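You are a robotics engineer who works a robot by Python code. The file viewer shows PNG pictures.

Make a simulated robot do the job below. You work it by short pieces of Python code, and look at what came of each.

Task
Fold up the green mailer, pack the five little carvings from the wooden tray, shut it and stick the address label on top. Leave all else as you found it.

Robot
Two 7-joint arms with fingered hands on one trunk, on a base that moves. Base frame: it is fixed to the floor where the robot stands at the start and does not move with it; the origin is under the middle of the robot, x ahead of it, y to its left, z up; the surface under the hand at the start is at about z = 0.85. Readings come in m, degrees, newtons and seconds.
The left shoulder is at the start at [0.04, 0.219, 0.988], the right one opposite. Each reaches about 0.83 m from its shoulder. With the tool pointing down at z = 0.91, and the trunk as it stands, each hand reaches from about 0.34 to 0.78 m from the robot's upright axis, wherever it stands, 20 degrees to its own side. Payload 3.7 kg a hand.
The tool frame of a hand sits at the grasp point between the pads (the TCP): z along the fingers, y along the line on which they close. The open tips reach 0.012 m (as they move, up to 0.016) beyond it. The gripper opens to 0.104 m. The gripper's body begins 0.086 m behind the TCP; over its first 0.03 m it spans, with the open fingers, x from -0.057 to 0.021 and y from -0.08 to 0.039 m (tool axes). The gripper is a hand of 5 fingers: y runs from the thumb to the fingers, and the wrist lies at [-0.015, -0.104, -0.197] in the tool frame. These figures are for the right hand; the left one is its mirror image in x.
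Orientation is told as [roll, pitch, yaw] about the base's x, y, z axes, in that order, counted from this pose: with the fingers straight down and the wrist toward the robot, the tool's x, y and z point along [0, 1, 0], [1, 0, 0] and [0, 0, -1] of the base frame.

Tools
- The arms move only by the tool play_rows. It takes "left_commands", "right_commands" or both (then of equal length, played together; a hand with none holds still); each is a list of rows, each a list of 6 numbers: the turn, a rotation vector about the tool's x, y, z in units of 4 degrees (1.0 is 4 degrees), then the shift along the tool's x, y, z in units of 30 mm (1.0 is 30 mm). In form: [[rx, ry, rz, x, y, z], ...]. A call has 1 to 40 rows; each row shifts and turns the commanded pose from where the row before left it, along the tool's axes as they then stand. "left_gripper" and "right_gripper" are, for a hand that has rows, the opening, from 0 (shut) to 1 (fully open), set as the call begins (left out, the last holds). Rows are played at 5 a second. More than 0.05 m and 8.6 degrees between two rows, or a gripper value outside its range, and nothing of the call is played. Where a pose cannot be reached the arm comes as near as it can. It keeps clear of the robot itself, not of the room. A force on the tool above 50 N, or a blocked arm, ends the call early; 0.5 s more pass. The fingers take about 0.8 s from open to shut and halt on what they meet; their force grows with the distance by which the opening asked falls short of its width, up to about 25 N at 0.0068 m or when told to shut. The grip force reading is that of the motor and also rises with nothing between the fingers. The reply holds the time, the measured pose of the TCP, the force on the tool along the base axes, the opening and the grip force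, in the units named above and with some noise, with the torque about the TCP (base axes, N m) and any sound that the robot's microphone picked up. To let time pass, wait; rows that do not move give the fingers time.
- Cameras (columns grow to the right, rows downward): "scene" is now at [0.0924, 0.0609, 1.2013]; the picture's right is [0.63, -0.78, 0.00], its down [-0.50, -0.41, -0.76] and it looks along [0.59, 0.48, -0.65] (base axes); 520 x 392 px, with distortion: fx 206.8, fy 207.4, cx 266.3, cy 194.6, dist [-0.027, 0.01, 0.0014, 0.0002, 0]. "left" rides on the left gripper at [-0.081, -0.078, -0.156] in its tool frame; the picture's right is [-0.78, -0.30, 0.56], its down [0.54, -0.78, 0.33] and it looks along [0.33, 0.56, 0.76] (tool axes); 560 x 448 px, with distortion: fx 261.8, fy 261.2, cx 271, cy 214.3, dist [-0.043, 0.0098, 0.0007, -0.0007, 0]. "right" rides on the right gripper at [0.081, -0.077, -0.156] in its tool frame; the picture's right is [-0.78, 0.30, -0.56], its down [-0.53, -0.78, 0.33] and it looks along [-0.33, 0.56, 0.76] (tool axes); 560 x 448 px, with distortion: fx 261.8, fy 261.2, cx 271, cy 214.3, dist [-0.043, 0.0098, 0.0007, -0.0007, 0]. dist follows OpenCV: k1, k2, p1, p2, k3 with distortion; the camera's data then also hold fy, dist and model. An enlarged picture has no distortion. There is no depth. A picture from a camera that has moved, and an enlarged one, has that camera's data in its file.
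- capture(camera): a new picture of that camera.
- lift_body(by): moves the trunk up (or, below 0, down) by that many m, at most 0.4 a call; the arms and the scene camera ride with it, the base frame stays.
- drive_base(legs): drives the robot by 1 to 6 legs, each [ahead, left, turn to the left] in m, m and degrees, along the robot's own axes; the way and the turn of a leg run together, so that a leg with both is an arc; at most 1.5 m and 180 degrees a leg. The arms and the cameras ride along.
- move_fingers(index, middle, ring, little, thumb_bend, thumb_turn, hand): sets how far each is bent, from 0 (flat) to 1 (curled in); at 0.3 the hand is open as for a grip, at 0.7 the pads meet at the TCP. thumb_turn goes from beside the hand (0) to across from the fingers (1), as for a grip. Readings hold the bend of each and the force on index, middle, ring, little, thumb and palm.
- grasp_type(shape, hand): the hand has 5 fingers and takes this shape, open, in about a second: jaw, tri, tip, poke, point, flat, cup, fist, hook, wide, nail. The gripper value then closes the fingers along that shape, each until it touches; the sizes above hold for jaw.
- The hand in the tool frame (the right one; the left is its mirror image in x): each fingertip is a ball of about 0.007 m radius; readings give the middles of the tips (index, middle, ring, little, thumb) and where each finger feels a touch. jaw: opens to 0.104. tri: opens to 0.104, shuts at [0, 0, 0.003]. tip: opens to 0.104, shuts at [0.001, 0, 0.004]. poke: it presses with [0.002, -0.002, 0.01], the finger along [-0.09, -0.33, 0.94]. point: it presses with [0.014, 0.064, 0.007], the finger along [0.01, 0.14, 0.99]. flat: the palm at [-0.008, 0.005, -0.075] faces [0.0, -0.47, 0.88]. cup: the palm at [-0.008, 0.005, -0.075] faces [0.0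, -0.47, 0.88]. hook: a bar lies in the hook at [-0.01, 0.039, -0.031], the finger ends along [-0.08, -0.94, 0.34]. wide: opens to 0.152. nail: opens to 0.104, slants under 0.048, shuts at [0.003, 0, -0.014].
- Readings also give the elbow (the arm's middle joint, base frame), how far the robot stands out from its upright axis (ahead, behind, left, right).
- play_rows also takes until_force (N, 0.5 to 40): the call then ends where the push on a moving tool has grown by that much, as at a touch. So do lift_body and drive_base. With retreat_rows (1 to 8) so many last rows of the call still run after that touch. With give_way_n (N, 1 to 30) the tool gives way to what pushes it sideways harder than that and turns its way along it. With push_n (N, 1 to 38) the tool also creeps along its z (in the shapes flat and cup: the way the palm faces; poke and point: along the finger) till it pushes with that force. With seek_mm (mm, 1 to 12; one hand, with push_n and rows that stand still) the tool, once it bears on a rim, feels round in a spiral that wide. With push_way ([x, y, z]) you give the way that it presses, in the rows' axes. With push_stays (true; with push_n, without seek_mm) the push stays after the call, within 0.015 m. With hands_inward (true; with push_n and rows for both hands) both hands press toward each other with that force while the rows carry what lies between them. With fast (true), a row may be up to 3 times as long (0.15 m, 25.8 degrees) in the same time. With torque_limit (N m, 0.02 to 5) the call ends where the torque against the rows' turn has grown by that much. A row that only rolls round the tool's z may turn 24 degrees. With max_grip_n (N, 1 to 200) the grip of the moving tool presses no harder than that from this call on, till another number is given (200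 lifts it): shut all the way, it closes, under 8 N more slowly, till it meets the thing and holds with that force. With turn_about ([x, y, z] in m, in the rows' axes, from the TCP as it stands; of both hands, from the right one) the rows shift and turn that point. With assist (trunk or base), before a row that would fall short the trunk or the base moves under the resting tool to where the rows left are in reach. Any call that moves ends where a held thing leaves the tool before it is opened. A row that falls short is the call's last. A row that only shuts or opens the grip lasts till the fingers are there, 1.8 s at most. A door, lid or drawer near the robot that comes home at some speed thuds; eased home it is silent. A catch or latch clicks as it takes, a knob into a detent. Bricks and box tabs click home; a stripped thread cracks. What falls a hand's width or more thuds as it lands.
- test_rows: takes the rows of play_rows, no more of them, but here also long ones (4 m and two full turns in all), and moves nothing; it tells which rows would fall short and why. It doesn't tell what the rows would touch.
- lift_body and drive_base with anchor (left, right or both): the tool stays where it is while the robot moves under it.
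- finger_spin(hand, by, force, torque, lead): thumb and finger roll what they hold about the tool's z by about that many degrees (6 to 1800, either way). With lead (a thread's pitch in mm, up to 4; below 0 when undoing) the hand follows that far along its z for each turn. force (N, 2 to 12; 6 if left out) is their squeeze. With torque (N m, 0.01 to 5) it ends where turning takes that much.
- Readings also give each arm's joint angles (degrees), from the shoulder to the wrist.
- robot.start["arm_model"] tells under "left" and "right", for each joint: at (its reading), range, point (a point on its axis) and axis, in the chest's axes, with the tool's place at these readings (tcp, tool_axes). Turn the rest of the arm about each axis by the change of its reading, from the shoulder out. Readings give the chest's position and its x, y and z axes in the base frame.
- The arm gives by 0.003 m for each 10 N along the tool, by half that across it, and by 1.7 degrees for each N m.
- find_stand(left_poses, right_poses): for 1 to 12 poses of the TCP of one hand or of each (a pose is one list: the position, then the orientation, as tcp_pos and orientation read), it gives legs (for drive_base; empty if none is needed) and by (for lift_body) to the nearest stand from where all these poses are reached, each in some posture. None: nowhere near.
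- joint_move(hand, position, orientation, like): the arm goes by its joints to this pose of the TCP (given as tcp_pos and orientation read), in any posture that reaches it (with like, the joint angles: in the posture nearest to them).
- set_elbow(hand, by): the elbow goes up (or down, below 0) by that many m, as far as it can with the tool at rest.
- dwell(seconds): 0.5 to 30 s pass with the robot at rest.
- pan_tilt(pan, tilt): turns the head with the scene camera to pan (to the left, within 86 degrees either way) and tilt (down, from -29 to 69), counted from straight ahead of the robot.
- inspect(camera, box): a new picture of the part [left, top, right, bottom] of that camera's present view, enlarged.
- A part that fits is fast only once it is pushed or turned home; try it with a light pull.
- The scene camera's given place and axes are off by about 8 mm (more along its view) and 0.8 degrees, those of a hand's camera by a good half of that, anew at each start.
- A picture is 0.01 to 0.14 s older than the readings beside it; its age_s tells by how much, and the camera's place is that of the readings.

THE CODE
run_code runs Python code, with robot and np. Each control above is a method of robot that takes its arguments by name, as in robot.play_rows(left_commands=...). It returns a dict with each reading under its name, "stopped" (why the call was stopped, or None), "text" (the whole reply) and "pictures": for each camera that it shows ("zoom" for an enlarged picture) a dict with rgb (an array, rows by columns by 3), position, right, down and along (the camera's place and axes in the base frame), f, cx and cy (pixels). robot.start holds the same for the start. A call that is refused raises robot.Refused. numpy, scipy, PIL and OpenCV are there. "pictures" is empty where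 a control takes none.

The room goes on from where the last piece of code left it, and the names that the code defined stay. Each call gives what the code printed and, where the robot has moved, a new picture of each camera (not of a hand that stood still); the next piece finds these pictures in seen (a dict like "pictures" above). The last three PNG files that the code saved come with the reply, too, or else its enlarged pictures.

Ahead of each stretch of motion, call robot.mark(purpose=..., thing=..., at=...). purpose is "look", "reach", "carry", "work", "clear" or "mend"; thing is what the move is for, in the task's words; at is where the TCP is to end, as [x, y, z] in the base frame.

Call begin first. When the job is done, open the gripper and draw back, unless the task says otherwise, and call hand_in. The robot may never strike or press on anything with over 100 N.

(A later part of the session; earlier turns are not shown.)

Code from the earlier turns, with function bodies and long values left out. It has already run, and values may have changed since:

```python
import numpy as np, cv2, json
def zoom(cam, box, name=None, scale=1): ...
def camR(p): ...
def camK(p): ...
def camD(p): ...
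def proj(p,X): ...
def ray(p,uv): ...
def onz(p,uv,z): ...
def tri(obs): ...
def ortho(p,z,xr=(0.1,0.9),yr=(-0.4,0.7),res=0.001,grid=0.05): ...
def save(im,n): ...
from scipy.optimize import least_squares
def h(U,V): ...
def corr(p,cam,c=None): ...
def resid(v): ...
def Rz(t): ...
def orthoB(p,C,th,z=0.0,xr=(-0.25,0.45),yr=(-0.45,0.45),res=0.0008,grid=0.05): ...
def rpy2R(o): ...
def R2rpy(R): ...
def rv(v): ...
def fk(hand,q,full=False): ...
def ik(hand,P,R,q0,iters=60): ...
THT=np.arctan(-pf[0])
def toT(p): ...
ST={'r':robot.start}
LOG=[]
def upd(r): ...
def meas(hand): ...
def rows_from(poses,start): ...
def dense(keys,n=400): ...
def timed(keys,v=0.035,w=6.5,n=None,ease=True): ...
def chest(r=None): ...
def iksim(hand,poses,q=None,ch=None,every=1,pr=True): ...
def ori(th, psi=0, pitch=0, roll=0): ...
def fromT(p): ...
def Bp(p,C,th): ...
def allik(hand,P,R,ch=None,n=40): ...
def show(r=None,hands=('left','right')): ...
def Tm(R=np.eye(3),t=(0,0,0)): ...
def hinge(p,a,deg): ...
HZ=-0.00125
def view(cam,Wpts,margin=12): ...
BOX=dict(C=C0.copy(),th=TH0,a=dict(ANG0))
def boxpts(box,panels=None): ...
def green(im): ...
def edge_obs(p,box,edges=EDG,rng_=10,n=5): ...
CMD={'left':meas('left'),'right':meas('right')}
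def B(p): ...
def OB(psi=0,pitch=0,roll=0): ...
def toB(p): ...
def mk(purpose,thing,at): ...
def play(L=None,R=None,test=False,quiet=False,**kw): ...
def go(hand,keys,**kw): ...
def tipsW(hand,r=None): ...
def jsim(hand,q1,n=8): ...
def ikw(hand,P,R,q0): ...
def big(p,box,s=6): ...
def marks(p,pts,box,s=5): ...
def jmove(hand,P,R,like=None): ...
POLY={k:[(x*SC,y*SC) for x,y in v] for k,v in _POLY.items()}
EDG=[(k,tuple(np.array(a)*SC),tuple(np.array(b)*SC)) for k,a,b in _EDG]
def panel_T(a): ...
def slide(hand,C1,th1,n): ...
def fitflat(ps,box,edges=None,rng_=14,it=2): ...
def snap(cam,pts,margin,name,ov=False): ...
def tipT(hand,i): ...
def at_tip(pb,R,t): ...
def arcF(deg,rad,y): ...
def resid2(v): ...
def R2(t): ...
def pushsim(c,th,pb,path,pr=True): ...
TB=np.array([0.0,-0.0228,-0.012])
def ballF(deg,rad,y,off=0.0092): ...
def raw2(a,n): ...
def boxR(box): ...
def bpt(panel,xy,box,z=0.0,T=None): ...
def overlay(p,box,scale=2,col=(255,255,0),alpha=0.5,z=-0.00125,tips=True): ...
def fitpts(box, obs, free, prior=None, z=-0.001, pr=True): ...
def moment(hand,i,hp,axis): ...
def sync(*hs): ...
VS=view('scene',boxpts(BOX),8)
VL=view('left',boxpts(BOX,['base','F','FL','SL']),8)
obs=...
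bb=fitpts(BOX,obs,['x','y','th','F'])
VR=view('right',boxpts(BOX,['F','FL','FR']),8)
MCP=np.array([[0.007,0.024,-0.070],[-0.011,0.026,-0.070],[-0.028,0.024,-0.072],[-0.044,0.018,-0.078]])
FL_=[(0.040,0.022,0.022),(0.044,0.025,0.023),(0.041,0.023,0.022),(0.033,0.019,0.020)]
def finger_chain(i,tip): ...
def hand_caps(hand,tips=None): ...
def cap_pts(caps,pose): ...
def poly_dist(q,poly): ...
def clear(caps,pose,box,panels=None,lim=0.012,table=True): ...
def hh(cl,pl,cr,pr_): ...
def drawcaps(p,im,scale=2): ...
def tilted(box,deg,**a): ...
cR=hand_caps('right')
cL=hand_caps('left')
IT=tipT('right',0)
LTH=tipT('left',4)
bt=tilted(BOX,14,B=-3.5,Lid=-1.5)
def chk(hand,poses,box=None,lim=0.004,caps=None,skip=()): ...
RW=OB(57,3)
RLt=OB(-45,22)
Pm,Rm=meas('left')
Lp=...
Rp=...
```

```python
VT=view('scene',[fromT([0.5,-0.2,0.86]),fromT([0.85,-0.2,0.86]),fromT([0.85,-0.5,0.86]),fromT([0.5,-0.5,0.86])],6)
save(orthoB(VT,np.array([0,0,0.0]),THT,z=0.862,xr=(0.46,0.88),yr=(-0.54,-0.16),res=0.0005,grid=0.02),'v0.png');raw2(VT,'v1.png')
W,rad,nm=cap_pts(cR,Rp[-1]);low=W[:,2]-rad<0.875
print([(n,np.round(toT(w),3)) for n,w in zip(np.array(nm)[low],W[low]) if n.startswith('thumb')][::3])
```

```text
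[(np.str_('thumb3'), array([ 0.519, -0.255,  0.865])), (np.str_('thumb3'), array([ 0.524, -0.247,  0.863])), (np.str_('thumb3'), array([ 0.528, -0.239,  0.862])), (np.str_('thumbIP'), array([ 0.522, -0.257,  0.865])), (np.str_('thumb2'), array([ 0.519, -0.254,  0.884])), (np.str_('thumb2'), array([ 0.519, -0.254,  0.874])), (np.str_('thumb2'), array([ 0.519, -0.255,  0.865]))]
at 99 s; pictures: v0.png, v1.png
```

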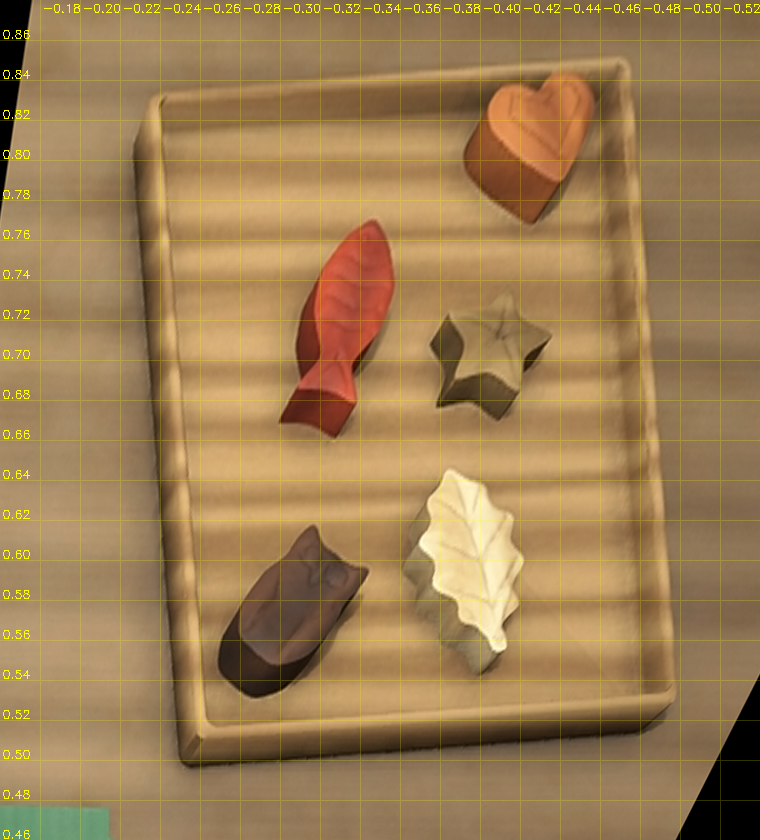

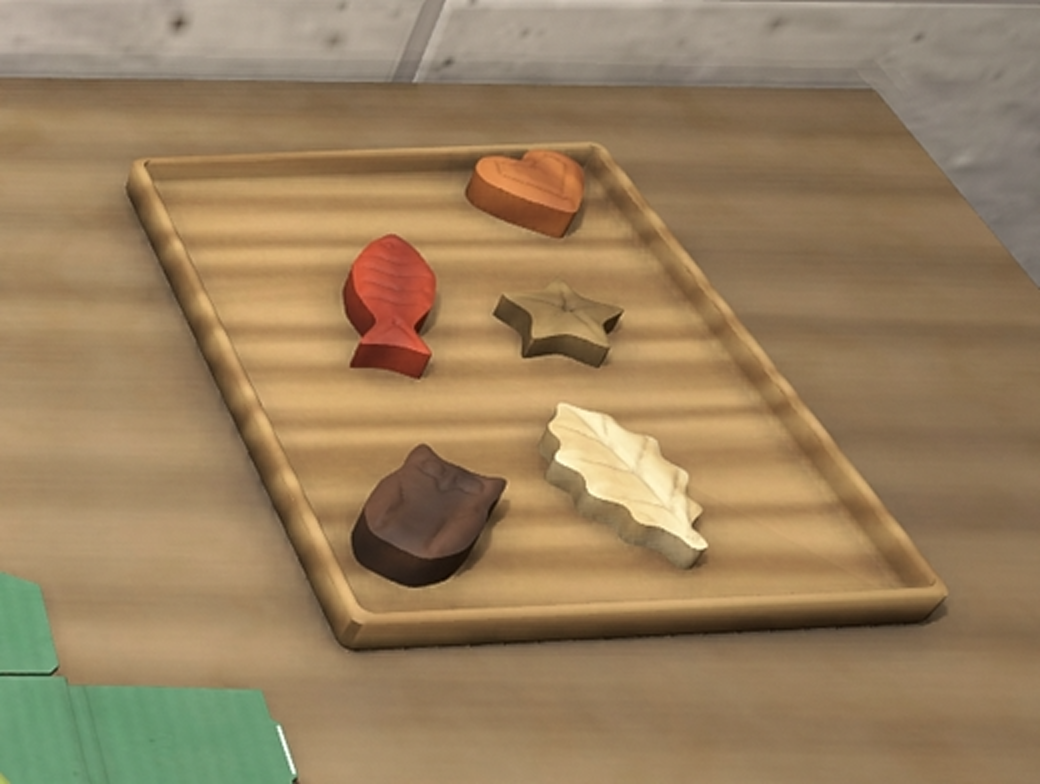

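```python
def traychk(hand,poses,caps=None):
    caps=caps or hand_caps(hand);m=(9,None,None)
    for i,ps in enumerate(poses):
        W,rad,nm=cap_pts(caps,ps);Wt=toT(W)
        tl=-0.238+(Wt[:,0]-0.51)*0.065
        d=np.sqrt(np.maximum(0,0.508-Wt[:,0])**2+np.maximum(0,Wt[:,1]-tl)**2+np.maximum(0,Wt[:,2]-np.where(Wt[:,1]<-0.255,0.874,0.865))**2)-rad
        if d.min()<m[0]: m=(round(float(d.min()),4),i,nm[d.argmin()])
    print('tray',m)
RW=OB(55,-9)
Rp=go('right',[at_tip([-0.125,-0.085,0.07],OB(25,30),TB),at_tip([-0.105,-0.12,0.10],OB(30,25),TB),at_tip([-0.02,-0.19,0.09],OB(43,8),TB),at_tip([0.16,-0.176,0.05],RW,IT),at_tip([0.168,-0.174,0.021],RW,IT)],n=17)
chk('right',Rp);traychk('right',Rp);print(clear(cR,Rp[-1],bt))
t=play(L=Lp,R=Rp,test=True)
if 'every row' in t['text']:
    mk('reach','back wall of the mailer',Rp[-1][0])
    r=play(L=Lp,R=Rp)
    sync('left')
    Lp2=go('left',[at_tip([-0.0645,0.06,0.004],RLt,LTH)],v=0.002,ease=False)
    mk('work','green mailer',Lp2[-1][0])
    r=play(L=Lp2+[Lp2[-1]]);print(r.get('left_touch'),toB(tipsW('left'))[4])
    VS=view('scene',boxpts(bt),8);save(overlay(VS,bt),'v1.png')
    VR=view('right',boxpts(bt,['WR','BR','Lid']),20);save(overlay(VR,bt),'v2.png')
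```

```text
right near: clear
tray (0.0176, 16, 'thumb3')
[('table', 'middle3', 9.1)]
TEST 17 rows: every row is in reach
left fingertips at the last pose, as now bent (base frame): [[0.395, 0.124, 0.902], [0.404, 0.139, 0.903], [0.413, 0.152, 0.906], [0.416, 0.169, 0.921], [0.318, 0.177, 0.867]]
right fingertips at the last pose, as now bent (base frame): [[0.599, 0.004, 0.872], [0.62, 0.002, 0.865], [0.637, -0.01, 0.872], [0.649, -0.028, 0.891], [0.567, -0.099, 0.891]]
  left off target 0.0021 m 1.4 deg
  right off target 0.0026 m 0.2 deg
t 103.8 stopped: None
  left tcp [0.3593, 0.1547, 0.889] ori [0.3, -20.6, -31.6] F [0.1, 0.4, 0.2] w 0.0858 fing [0.1, 0.0, 0.0, 0.0, 0.0, 0.0] q [29.2, 28.2, -41.7, 117.7, 34.0, -59.0, 11.0]
  right tcp [0.5779, -0.079, 0.872] ori [-0.1, 9.1, 68.7] F [-0.6, -0.4, -0.3] w 0.0938 fing [0.0, 0.0, 0.0, 0.0, 0.0, 0.0] q [66.4, 29.0, -48.2, 48.1, 75.1, -76.9, -47.5]
  >> left joints allow a turn about the tool's z of: [210.0, -80.0]
  >> right joints allow a turn about the tool's z of: [140.0, -10.0]
  left off target 0.0034 m 0.5 deg
t 105.3 stopped: None
  left tcp [0.3579, 0.1543, 0.88] ori [0.3, -21.6, -31.6] F [-1.7, -0.2, 7.1] w 0.0818 fing [0.0, 0.1, 0.0, 0.0, 7.0, 0.0] q [27.5, 28.8, -41.8, 117.2, 33.4, -56.2, 10.2]
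  >> left joints allow a turn about the tool's z of: [210.0, -70.0]
[None, None, None, None, [0.0054, -0.0552, 0.0099]] [-0.0632  0.0626  0.0079]
at 106 s; pictures: scene, right, left, v1.png, v2.png
```

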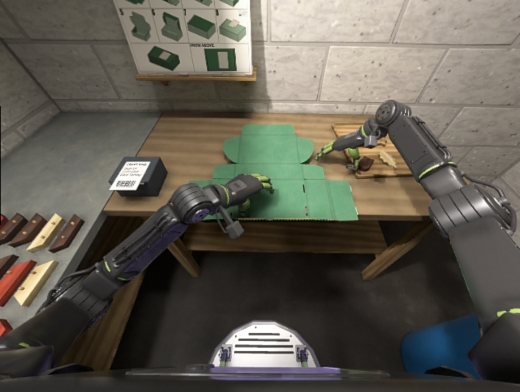

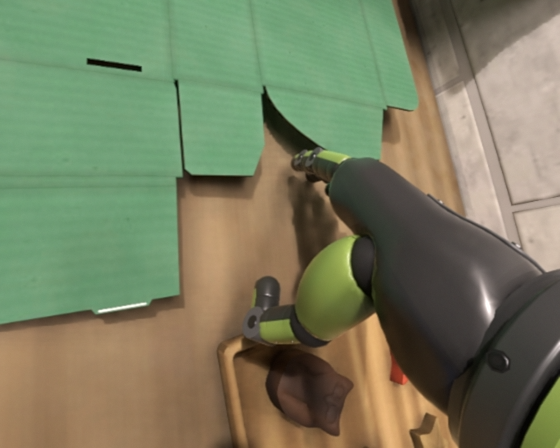

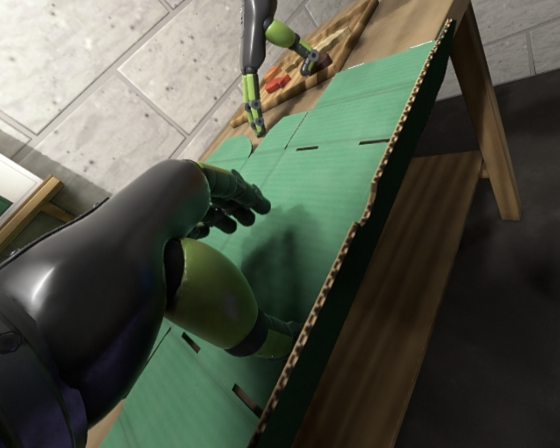

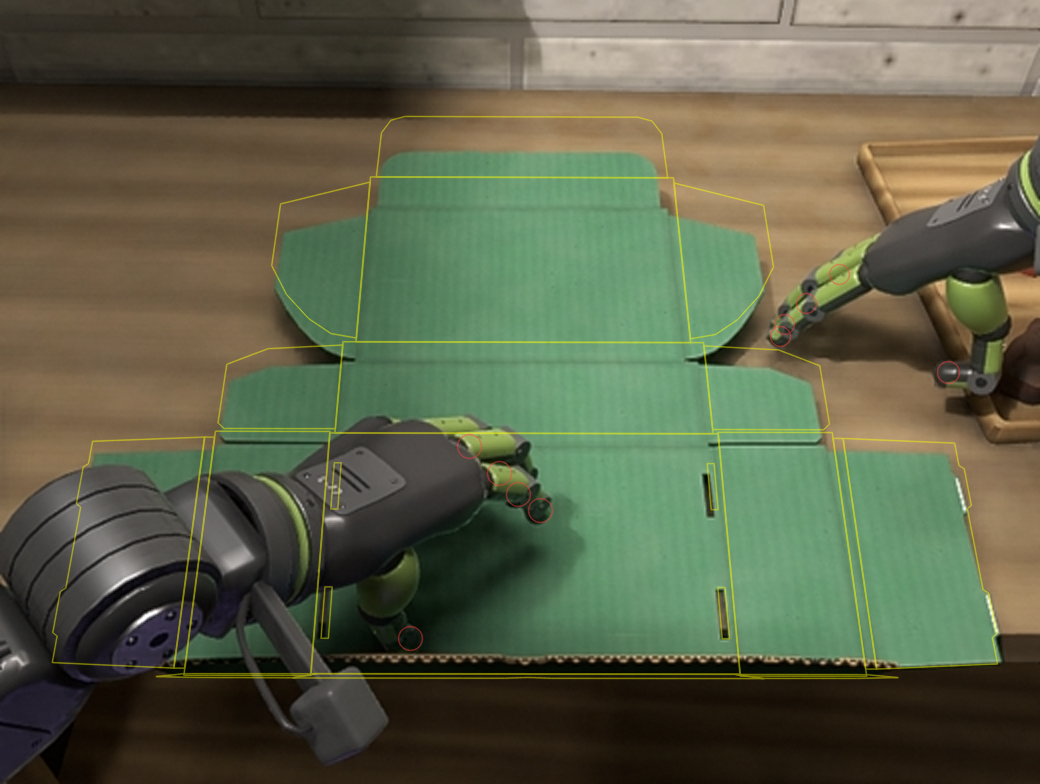

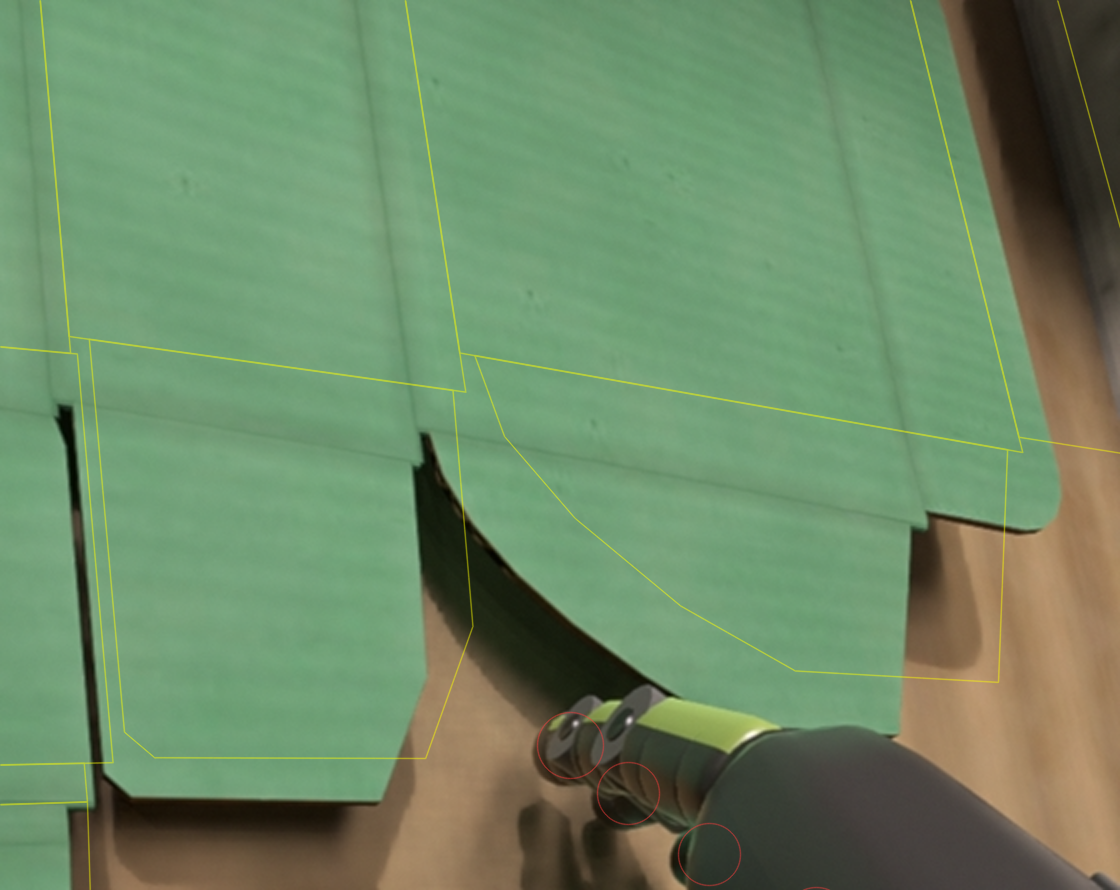

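```python
P,R=CMD['left']
r=play(L=[(P-[0,0,0.001],R),(P-[0,0,0.002],R),(P-[0,0,0.002],R)])
VS=view('scene',boxpts(bt),8);VR=view('right',boxpts(bt,['WR','BR','Lid']),20)
def fitedge(ps,box,free,edges=None,rng_=10,it=3,prior=None,pr=True):
    b0=box
    def mkb(v):
        b=dict(b0,C=b0['C'].copy(),a=dict(b0['a']))
        for n,x in zip(free,v):
            if n in('x','y','z'): b['C']['xyz'.index(n)]+=x*0.001
            elif n=='th': b['th']+=np.radians(x)
            elif n in('pit','rol'): b[n]=b0.get(n,0)+x
            else:
                for m in n.split('+'): b['a'][m]=b0['a'][m]+x
        return b
    v=np.zeros(len(free))
    for _ in range(it):
        eos=[edge_obs(p,mkb(v),edges or EDG,rng_=rng_) for p in ps]
        def f(v):
            b=mkb(v);T=panel_T(b['a']);r=[]
            for p,eo in zip(ps,eos):
                if not eo: continue
                W=np.array([(T[o[0]]@np.r_[o[1],-0.0005,1])[:3] for o in eo])@boxR(b).T+b['C']
                r+=list(((proj(p,W)-np.array([o[2] for o in eo]))*np.array([o[3] for o in eo])).sum(1))
            return np.array(r+[x/(prior or {}).get(n,30) for n,x in zip(free,v)])
        s=least_squares(f,v,loss='soft_l1');v=s.x
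    b=mkb(v)
    if pr: print('C T',toT(b['C']),'th %.1f pit %.1f rol %.1f'%(np.degrees(b['th']),b.get('pit',0),b.get('rol',0)),{k:round(float(x),1) for k,x in b['a'].items() if abs(x)>0.01},[len(e) for e in eos],'res %.2f'%np.median(np.abs(s.fun)))
    return b
NOF=[e for e in EDG if e[0][0]!='F'or e[0]=='Flap']
b1=fitedge([VS,VR],bt,['x','y','z','th','pit','B'],NOF,rng_=14)
print('wing edge',toB(bpt('WR',(0.185,-0.155),b1)))
save(overlay(VS,b1),'v1.png');save(overlay(VR,b1),'v2.png')
```

```text
left off target 0.0035 m 0.6 deg
t 106.6 stopped: None
  left tcp [0.3561, 0.1549, 0.8777] ori [0.5, -21.7, -31.6] F [-0.9, 0.6, 6.9] w 0.086 fing [0.1, 0.0, 0.0, 0.1, 6.4, 0.0] q [27.2, 28.6, -41.9, 117.1, 32.9, -55.8, 10.2]
  >> left joints allow a turn about the tool's z of: [210.0, -70.0]
C T [0.4099 0.0409 0.8664] th 13.3 pit -15.2 rol 0.0 {'F': 70.9, 'B': 2.5, 'Lid': -1.5} [65, 16] res 0.48
wing edge [ 0.1726 -0.1552  0.0672]
at 107 s; pictures: scene, left, v1.png, v2.png
```

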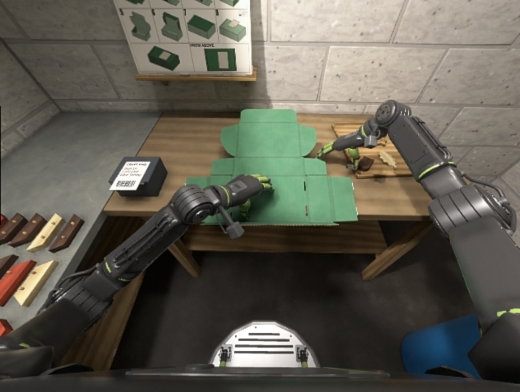

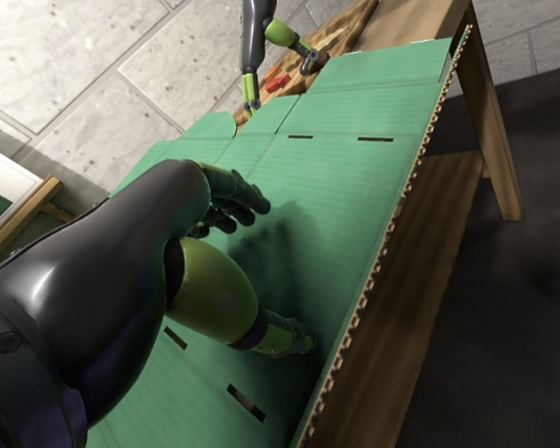

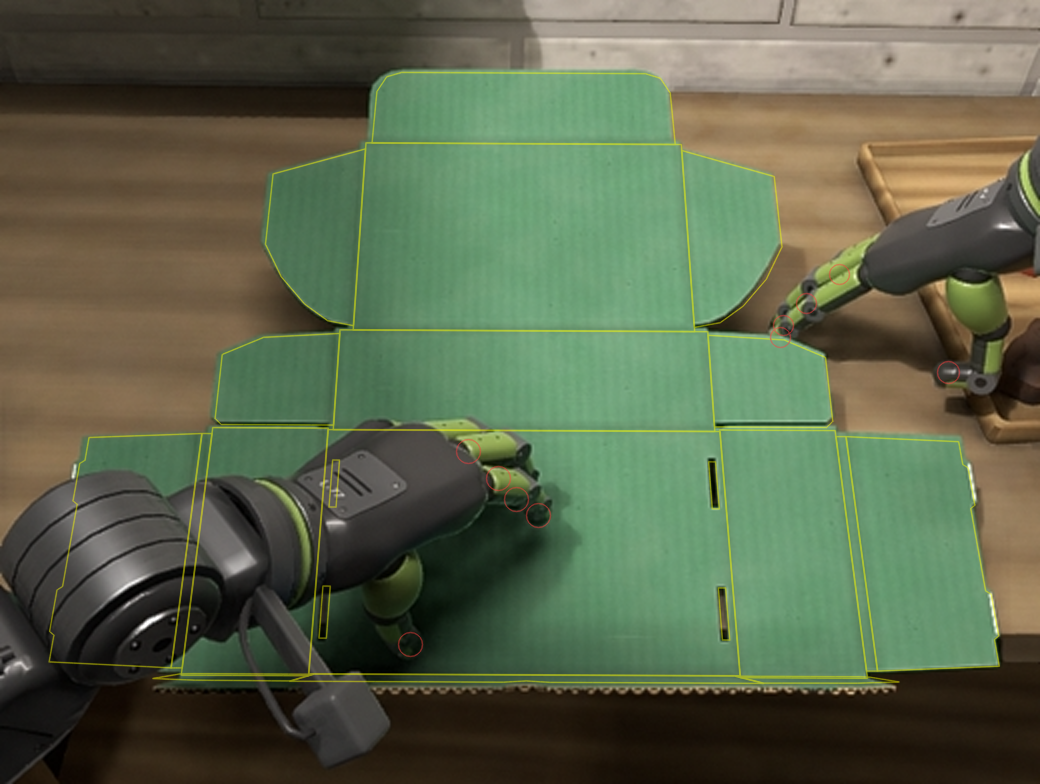

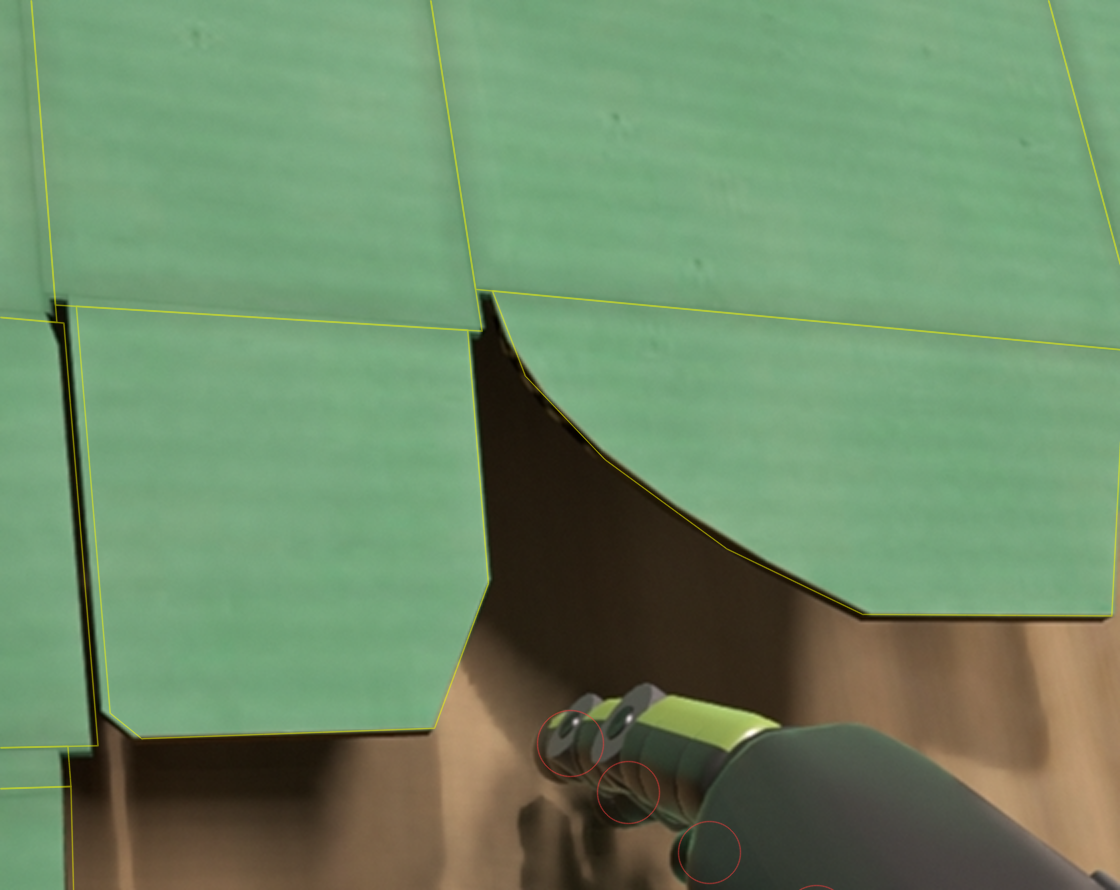

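```python
def solve_push(caps,tipT_,R,panel,xy,box,panels,side=-1,pen=0.0):
    # tip over the in-plane point xy of the panel, moved off the plane until the hand just touches the given panels
    T=panel_T(box['a'])[panel];nrm=boxR(box)@T[:3,2]*side;p0=bpt(panel,xy,box,HZ)
    lo,hi=0.0,0.09
    for _ in range(14):
        m=(lo+hi)/2;ps=(p0+nrm*m-R@tipT_,R);c=clear(caps,ps,box,panels,lim=1,table=False)
        if c[0][2]<0: lo=m
        else: hi=m
    return (p0+nrm*(hi-pen)-R@tipT_,R)
def withA(box,**a): return dict(box,a=dict(box['a'],**a))
TH_B=[18,24,32,41,50,59,68,76,82]
PB=[]
for th in TH_B:
    psi=np.interp(th,[18,40,65,82],[58,70,85,88]);pit=np.interp(th,[18,35,55],[0,14,20])
    b=withA(BOX,B=th,Lid=5,WR=6)
    ps=solve_push(cR,IT,OB(psi,pit),'WR',(0.203,-0.128),b,['WR','Lid']);PB.append(ps)
    print(th,np.round(toB(ps[0]+ps[1]@IT),3),clear(cR,ps,b,lim=0.01))
traychk('right',PB)
sync('right')
Rin=go('right',[at_tip([0.185,-0.150,0.021],OB(56,-5),IT),(PB[0][0]-[0,0,0.003],PB[0][1])],v=0.012)
chk('right',Rin,b1,lim=0.008);traychk('right',Rin)
t=play(R=Rin+PB,test=True)
HL=(B([-0.022,0.03,0.016]),OB(-42,-7));ps=HL
print(toB(np.array(ST['r']['left_fingertips'])@ps[1].T+ps[0]),clear(cL,ps,withA(BOX,B=88)),[hh(cL,HL,cR,p) for p in PB[-2:]])
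```

```text
18 [ 0.214 -0.133 -0.002] [('table', 'thumb3', -8.0), ('WR', 'index1', -0.0)]
24 [ 0.211 -0.133  0.017] [('WR', 'index1', -0.0), ('table', 'thumb3', 1.5)]
32 [ 0.202 -0.132  0.042] [('WR', 'index1', -0.0)]
41 [ 0.189 -0.131  0.066] [('WR', 'index1', -0.0)]
50 [ 0.172 -0.13   0.086] [('WR', 'index1', -0.0)]
59 [ 0.152 -0.13   0.103] [('WR', 'index1', -0.0)]
68 [ 0.13  -0.129  0.115] [('WR', 'index1', -0.0)]
76 [ 0.11  -0.129  0.122] [('WR', 'index1', -0.0)]
82 [ 0.095 -0.129  0.125] [('WR', 'index3', -0.0)]
tray (0.011, 2, 'thumbIP')
right near: {3: [('table', 'middle3', 7.1), ('WR', 'index1', 7.9)], 4: [('table', 'middle3', 2.0)], 5: [('table', 'middle3', -4.7)], 6: [('table', 'middle3', -7.2)], 7: [('table', 'thumb3', -8.0)]}
tray (0.0127, 4, 'thumbIP')
TEST 17 rows: right hand would fall short: row 7, 8, 11, 13 (row 7: the arm is stretched; short by 0.003 m and 0.0 degrees; another posture of the arm reaches the last pose; with assist the robot looks for a place from which the rows are in reach)
right fingertips at the last pose, as now bent (base frame): [[0.517, 0.03, 0.977], [0.535, 0.042, 0.974], [0.556, 0.039, 0.977], [0.578, 0.023, 0.988], [0.544, -0.07, 0.941]]
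[[ 0.0096 -0.0067  0.0062]
 [ 0.0209  0.006   0.0061]
 [ 0.0335  0.0158  0.0094]
 [ 0.0457  0.0279  0.0252]
 [-0.0598  0.0637  0.0195]] [('base', 'index3', -1.0), ('table', 'index3', 1.5), ('F', 'thumb3', 9.5)] [('middle1', 'index3', 145.5), ('middle1', 'index3', 140.3)]
at 107 s; pictures: scene
```

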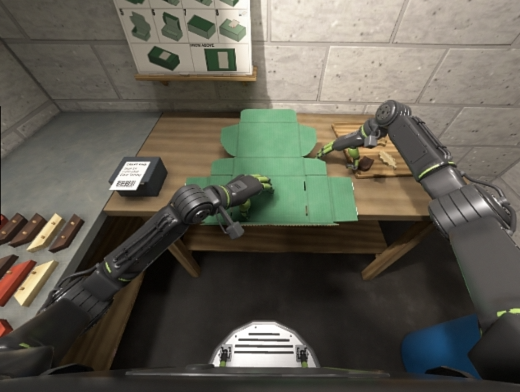

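```python
PB=[]
for th in TH_B:
    psi=np.interp(th,[18,40,65,82],[54,58,74,84]);pit=np.interp(th,[18,24,35,55],[-2,2,13,20])
    b=withA(BOX,B=th,Lid=np.interp(th,[18,35],[3,6]),WR=np.interp(th,[18,35],[4,7]))
    ps=solve_push(cR,IT,OB(psi,pit),'WR',(np.interp(th,[18,50],[0.19,0.198]),np.interp(th,[18,45],[-0.142,-0.130])),b,['WR','Lid']);PB.append(ps)
    print(th,np.round(toB(ps[0]+ps[1]@IT),3),clear(cR,ps,b,lim=0.01))
traychk('right',PB)
Rin=go('right',[at_tip([0.183,-0.156,0.021],OB(54,-6),IT),PB[0]],v=0.012)
chk('right',Rin,b1,lim=0.006);traychk('right',Rin)
t=play(R=Rin+PB,test=True)
```

```text
18 [ 0.195 -0.144  0.006] [('table', 'middle3', -5.1), ('WR', 'index2', -0.0)]
24 [ 0.196 -0.142  0.02 ] [('WR', 'index1', -0.0), ('table', 'middle3', 8.9)]
32 [ 0.192 -0.139  0.041] [('WR', 'index1', -0.0)]
41 [ 0.185 -0.136  0.06 ] [('WR', 'index1', -0.0)]
50 [ 0.173 -0.134  0.08 ] [('WR', 'index1', -0.0)]
59 [ 0.154 -0.133  0.097] [('WR', 'index1', -0.0)]
68 [ 0.132 -0.132  0.109] [('WR', 'index1', -0.0)]
76 [ 0.11  -0.131  0.117] [('WR', 'index1', -0.0)]
82 [ 0.093 -0.131  0.12 ] [('WR', 'index2', -0.0)]
tray (0.009, 0, 'thumbIP')
right near: {3: [('table', 'middle3', 4.5)], 4: [('table', 'middle3', -1.4)], 5: [('table', 'middle3', -5.1)]}
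tray (0.009, 5, 'thumbIP')
TEST 15 rows: every row is in reach
right fingertips at the last pose, as now bent (base frame): [[0.516, 0.027, 0.972], [0.535, 0.038, 0.969], [0.556, 0.033, 0.972], [0.576, 0.016, 0.983], [0.537, -0.074, 0.936]]
at 107 s; pictures: scene
```

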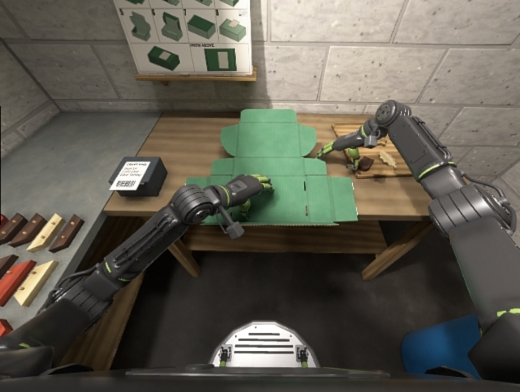

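```python
Rin=go('right',[at_tip([0.183,-0.156,0.021],OB(54,-4),IT),PB[1]],v=0.012)
chk('right',Rin,b1,lim=0.006);traychk('right',Rin)
mk('reach','back wall of the mailer',Rin[-1][0])
r=play(R=Rin)
VR=view('right',boxpts(b1,['WR','BR']),30);save(overlay(VR,b1),'v0.png')
if max(r['right_finger forces'])<1.0:
    sync('left')
    HL=(B([-0.020,0.03,0.017]),OB(-42,-7))
    Lp=go('left',[HL],v=0.008,w=3.5)
    mk('work','green mailer',HL[0])
    r=play(L=Lp)
    def down(R): return [float(v) for v in R.T@np.array([0,0,-1.])]
    r=play(L=[CMD['left']]*4,push_n=22,push_way=down(HL[1]),push_stays=True);print(r.get('left_touch'),r.get('right_touch'),r['right_force'],r['right_finger forces'])
    BOX['a'].update(B=22,Lid=3,WR=4)
    VS=view('scene',boxpts(BOX),8);b2=fitedge([VS],BOX,['x','y','th','B'],NOF,rng_=12);save(overlay(VS,b2),'v1.png')
    VR=view('right',boxpts(b2,['WR','BR']),30);save(overlay(VR,b2),'v2.png')
```

```text
right near: clear
tray (0.0101, 4, 'thumbIP')
  right off target 0.0017 m 0.2 deg
t 108.4 stopped: None
  right tcp [0.5954, -0.0411, 0.8541] ori [0.1, -2.2, 68.6] F [0.1, 1.7, 0.0] w 0.0938 fing [0.1, 0.1, 0.1, 0.0, 0.0, 0.0] q [63.6, 25.0, -42.8, 41.5, 79.8, -68.5, -55.5]
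  >> right joints allow a turn about the tool's z of: [140.0, -10.0]
  left off target 0.0019 m 0.8 deg
t 110.9 stopped: None
  left tcp [0.368, 0.1564, 0.8697] ori [-0.2, 6.4, -28.9] F [-1.2, -0.2, 4.1] w 0.0816 fing [0.0, 4.4, 0.1, 0.0, 0.1, 0.1] q [45.9, 17.3, -48.1, 101.0, 41.0, -86.8, 13.9]
  >> left joints allow a turn about the tool's z of: [120.0, -60.0]
  left off target 0.0039 m 2.4 deg
t 112.2 stopped: None
  left tcp [0.3707, 0.1549, 0.8687] ori [-0.1, 4.6, -28.8] F [-3.3, -0.1, 20.3] w 0.0815 fing [0.1, 20.2, 0.0, 0.0, 0.0, 0.0] q [44.8, 17.8, -48.0, 101.4, 40.0, -84.4, 13.5]
  >> left joints allow a turn about the tool's z of: [120.0, -60.0]
[None, [0.0089, 0.0462, 0.0112], None, None, None] None [0.2, 0.0, -0.1] [0.0, 0.0, 0.0, 0.0, 0.0, 0.1]
C T [0.4126 0.0437 0.8512] th 15.8 pit 0.0 rol 0.0 {'F': 70.9, 'B': 11.1, 'Lid': 3.0, 'WR': 4.0} [17] res 0.53
at 112 s; pictures: scene, right, left, v0.png, v1.png, v2.png
```

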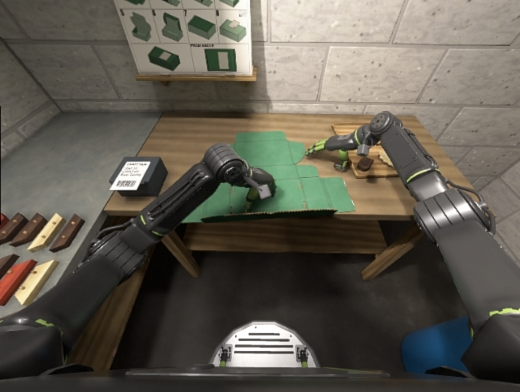

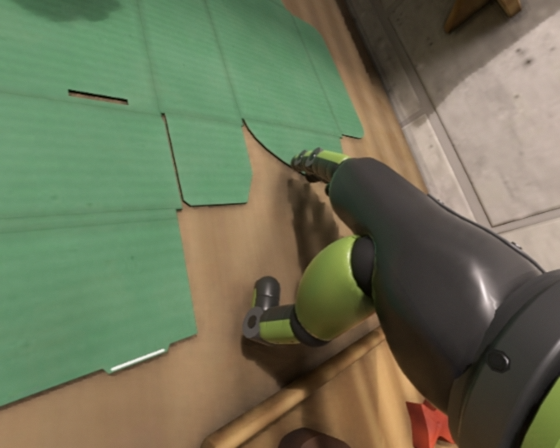

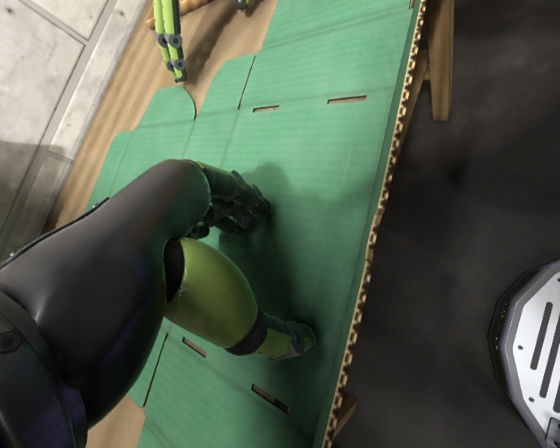

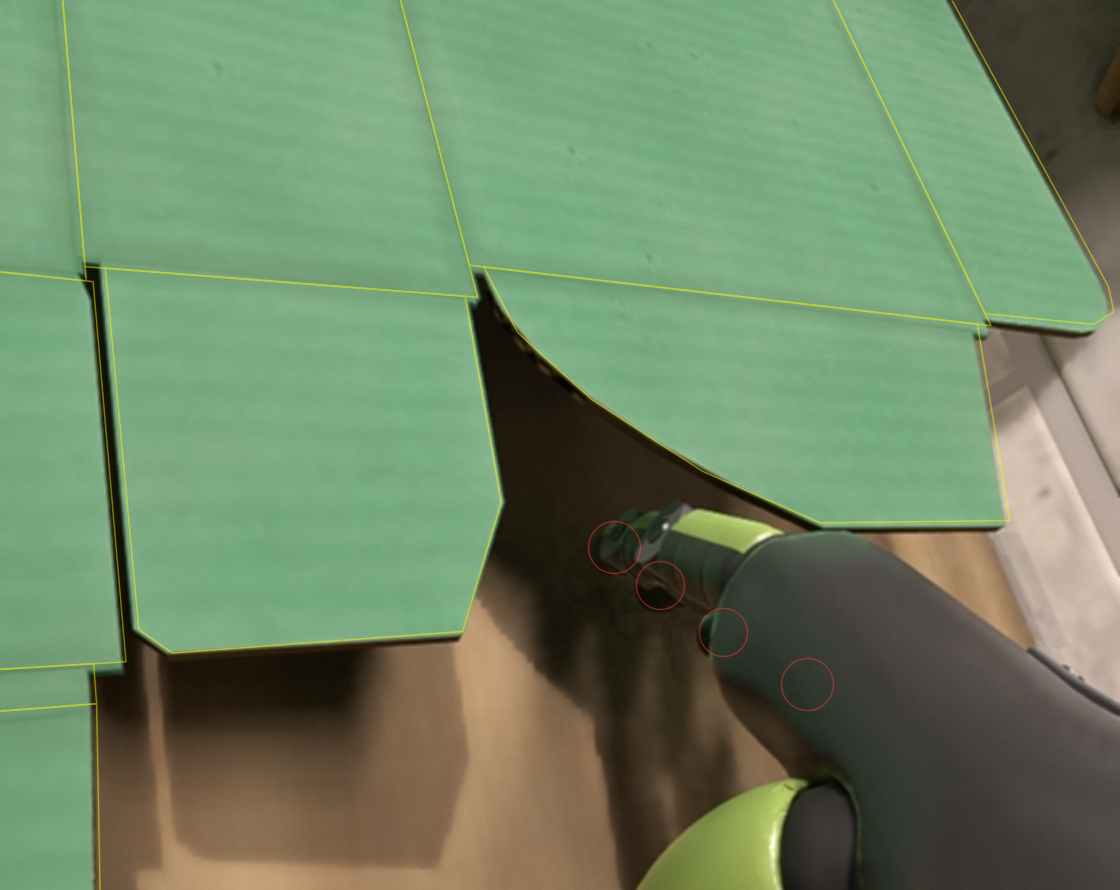

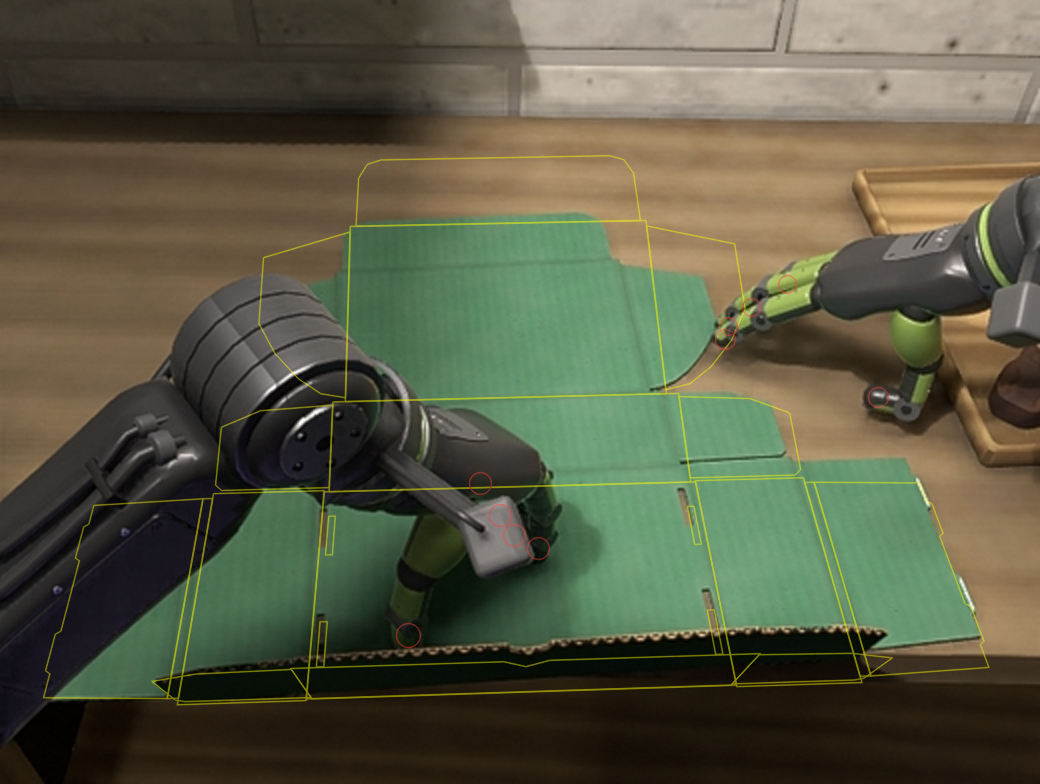

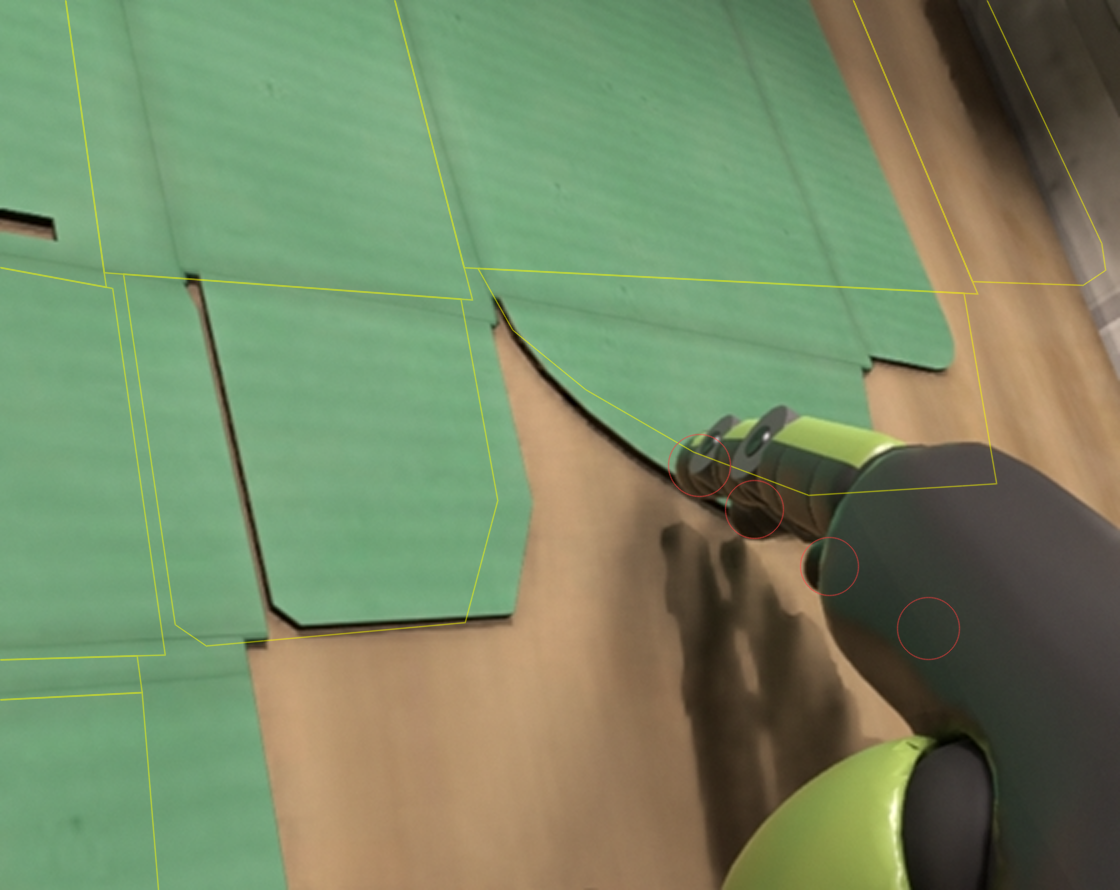

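```python
BOX['a'].update(B=0,Lid=0,WR=0)
obs=[(VS,{'notchL':(511,649),'notchR':(553,645),'earF2L':(152,678),'earF2R':(886,634),'IFL':(48,697),'IBR':(906,459),'IFR':(981,637),'W1R':(701,277),'lidtopR':(615,260),'slotBR':(685,507),'earB2R':(771,409),'earB3R':(784,453)})]
bb=fitpts(BOX,obs,['x','y','th','F']);BOX.update(bb)
VS=view('scene',boxpts(BOX),8);VR=view('right',boxpts(BOX,['WR','BR','IR']),20)
b2=fitedge([VS,VR],BOX,['x','y','th','B'],NOF,rng_=8);save(overlay(VS,b2),'v1.png');save(overlay(VR,b2),'v2.png')
for y in(-0.2,-0.1,0,0.1,0.2): print(y,'front edge overhang',round(0.3675-toT(bpt('base',(-0.076,y),b2))[0],4))
print(toB(tipsW('left')))
```

```text
C T [0.4225 0.0458 0.8512] th 18.0 pit 0.0 rol 0.0 {'F': 69.1}
 px res med 0.6 max 2.4
C T [0.4214 0.0451 0.8512] th 18.1 pit 0.0 rol 0.0 {'F': 69.1, 'B': 0.2} [43, 18] res 0.38
-0.2 front edge overhang 0.0041
-0.1 front edge overhang 0.013
0 front edge overhang 0.0218
0.1 front edge overhang 0.0307
0.2 front edge overhang 0.0395
[[ 0.005  -0.016   0.0094]
 [ 0.0151 -0.0026  0.0108]
 [ 0.0299  0.0045  0.0129]
 [ 0.0426  0.0161  0.0287]
 [-0.0579  0.0617  0.0186]]
at 112 s; pictures: v1.png, v2.png
```

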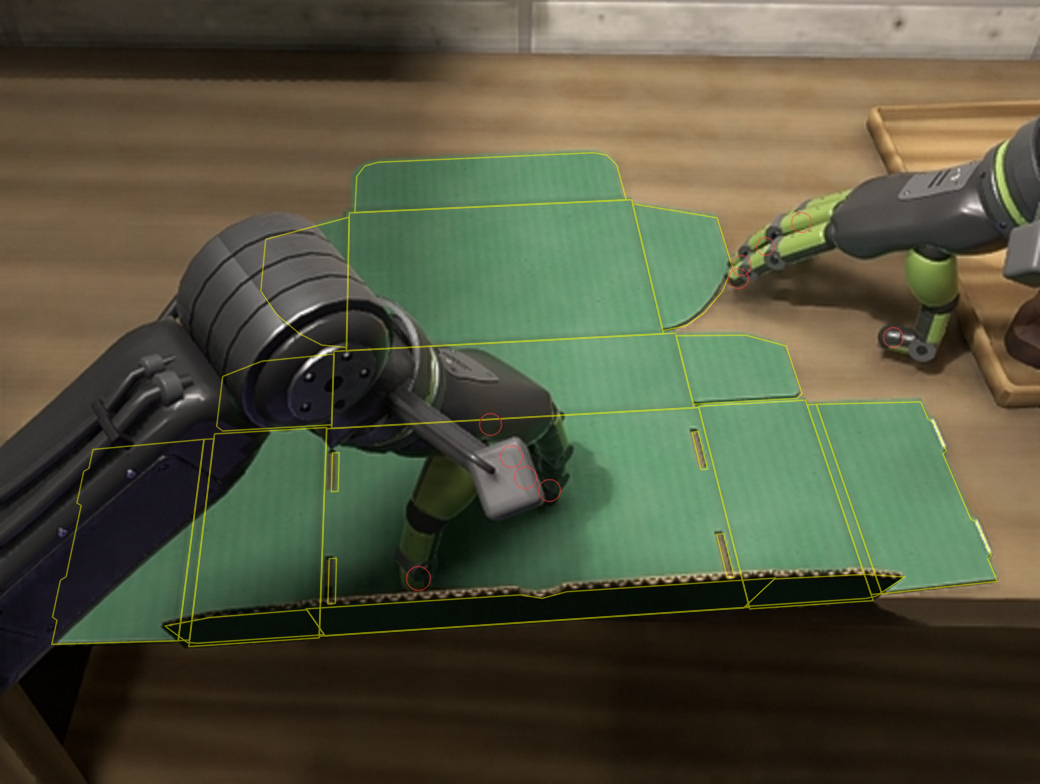

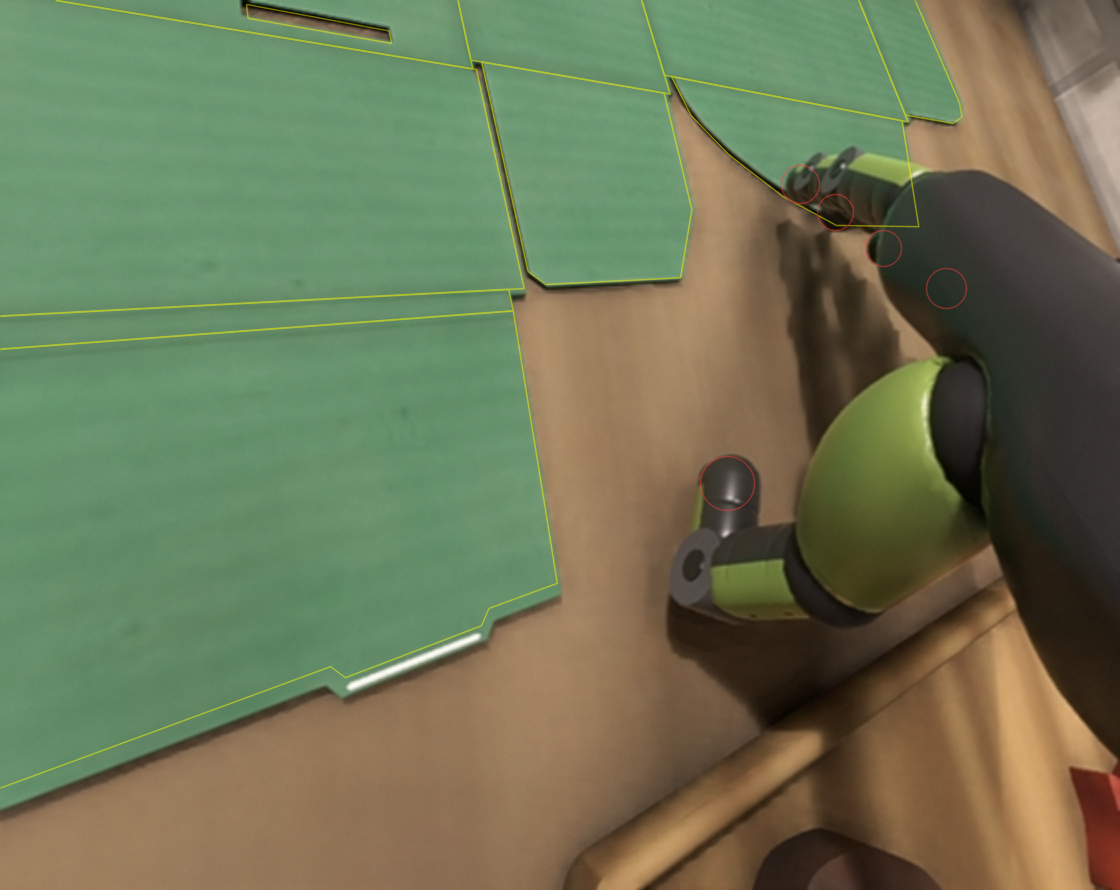

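```python
BOX.update(b2);BOX['a']['B']=0
sync();MT=tipT('right',1)
c0=toT(BOX['C'])[:2];t0=BOX['th']-THT;pb=np.array([0.0775,-0.225]);S=c0+R2(t0)@pb
E=S+R2(t0*0.3)@np.array([-0.045,0.004]);c,th=pushsim(c0,t0,pb,np.linspace(S,E,21),pr=False);print(c,np.degrees(th+THT))
RP=OB(52,-3)
Pm,Rm=meas('left')
Lp=go('left',[(Pm+[0,0,0.008],Rm),at_tip([-0.055,0.062,0.026],OB(-50,20),LTH)],n=9)
Rp=go('right',[at_tip([0.17,-0.185,0.028],OB(51,-2),MT),at_tip([0.105,-0.222,0.022],RP,MT),at_tip([0.088,-0.226,0.009],RP,MT)],n=9)
chk('left',Lp);chk('right',Rp);traychk('right',Rp)
mk('mend','green mailer',Rp[-1][0])
r=play(L=Lp,R=Rp)
sync('right')
z0=BOX['C'][2]+0.0045
def wp(xy): return (np.r_[fromT([xy[0],xy[1],0])[:2],z0]-RP@MT,RP)
Rp=[at_tip([0.088,-0.226,0.005],RP,MT),at_tip([0.087,-0.226,0.0045],RP,MT),at_tip([0.083,-0.2255,0.0045],RP,MT)]+[wp(S+(E-S)*t) for t in (0,0.12,0.28,0.46,0.64,0.8,0.93,1)]
r=play(R=Rp,push_n=1.2);print(r.get('right_touch'))
BOX['C']=fromT([c[0],c[1],BOX['C'][2]]);BOX['th']=th+THT
VS=view('scene',boxpts(BOX),8);b2=fitedge([VS],BOX,['x','y','th'],NOF,rng_=12);save(overlay(VS,b2),'v1.png')
```

```text
[0.405  0.0585] 10.75718822382726
left near: {0: [('base', 'index3', -1.9), ('table', 'index3', 0.6)]}
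right near: clear
tray (0.011, 0, 'thumbIP')
  left off target 0.0034 m 2.3 deg
  right off target 0.0009 m 0.5 deg
t 114.5 stopped: None
  left tcp [0.3711, 0.1559, 0.8984] ori [-0.2, -17.7, -31.5] F [0.0, 0.5, 0.3] w 0.0832 fing [0.0, 0.0, 0.0, 0.0, 0.0, 0.0] q [33.1, 26.3, -41.2, 114.5, 37.4, -63.3, 9.6]
  right tcp [0.5134, -0.1318, 0.8591] ori [0.4, 2.7, 70.1] F [-0.5, 0.5, 0.0] w 0.0938 fing [0.0, 0.0, 0.0, 0.1, 0.0, 0.0] q [50.4, 46.1, -41.3, 73.7, 83.4, -73.1, -44.9]
  >> left joints allow a turn about the tool's z of: [200.0, -90.0]
  >> right joints allow a turn about the tool's z of: [130.0, -60.0]
  right off target 0.0033 m 0.2 deg
t 117.2 stopped: None
  right tcp [0.4566, -0.1433, 0.8521] ori [-0.1, 3.0, 70.0] F [-0.8, -0.3, 2.1] w 0.0938 fing [0.1, 1.1, 0.0, 0.0, 0.1, 0.0] q [40.9, 54.8, -39.1, 90.0, 84.0, -69.1, -38.0]
  >> right joints allow a turn about the tool's z of: [190.0, -140.0]
[None, [-0.0101, 0.0917, -0.0024], None, None, None]
C T [0.405  0.059  0.8512] th 10.7 pit 0.0 rol 0.0 {'F': 69.1} [49] res 0.28
at 117 s; pictures: scene, right, left, v1.png
```

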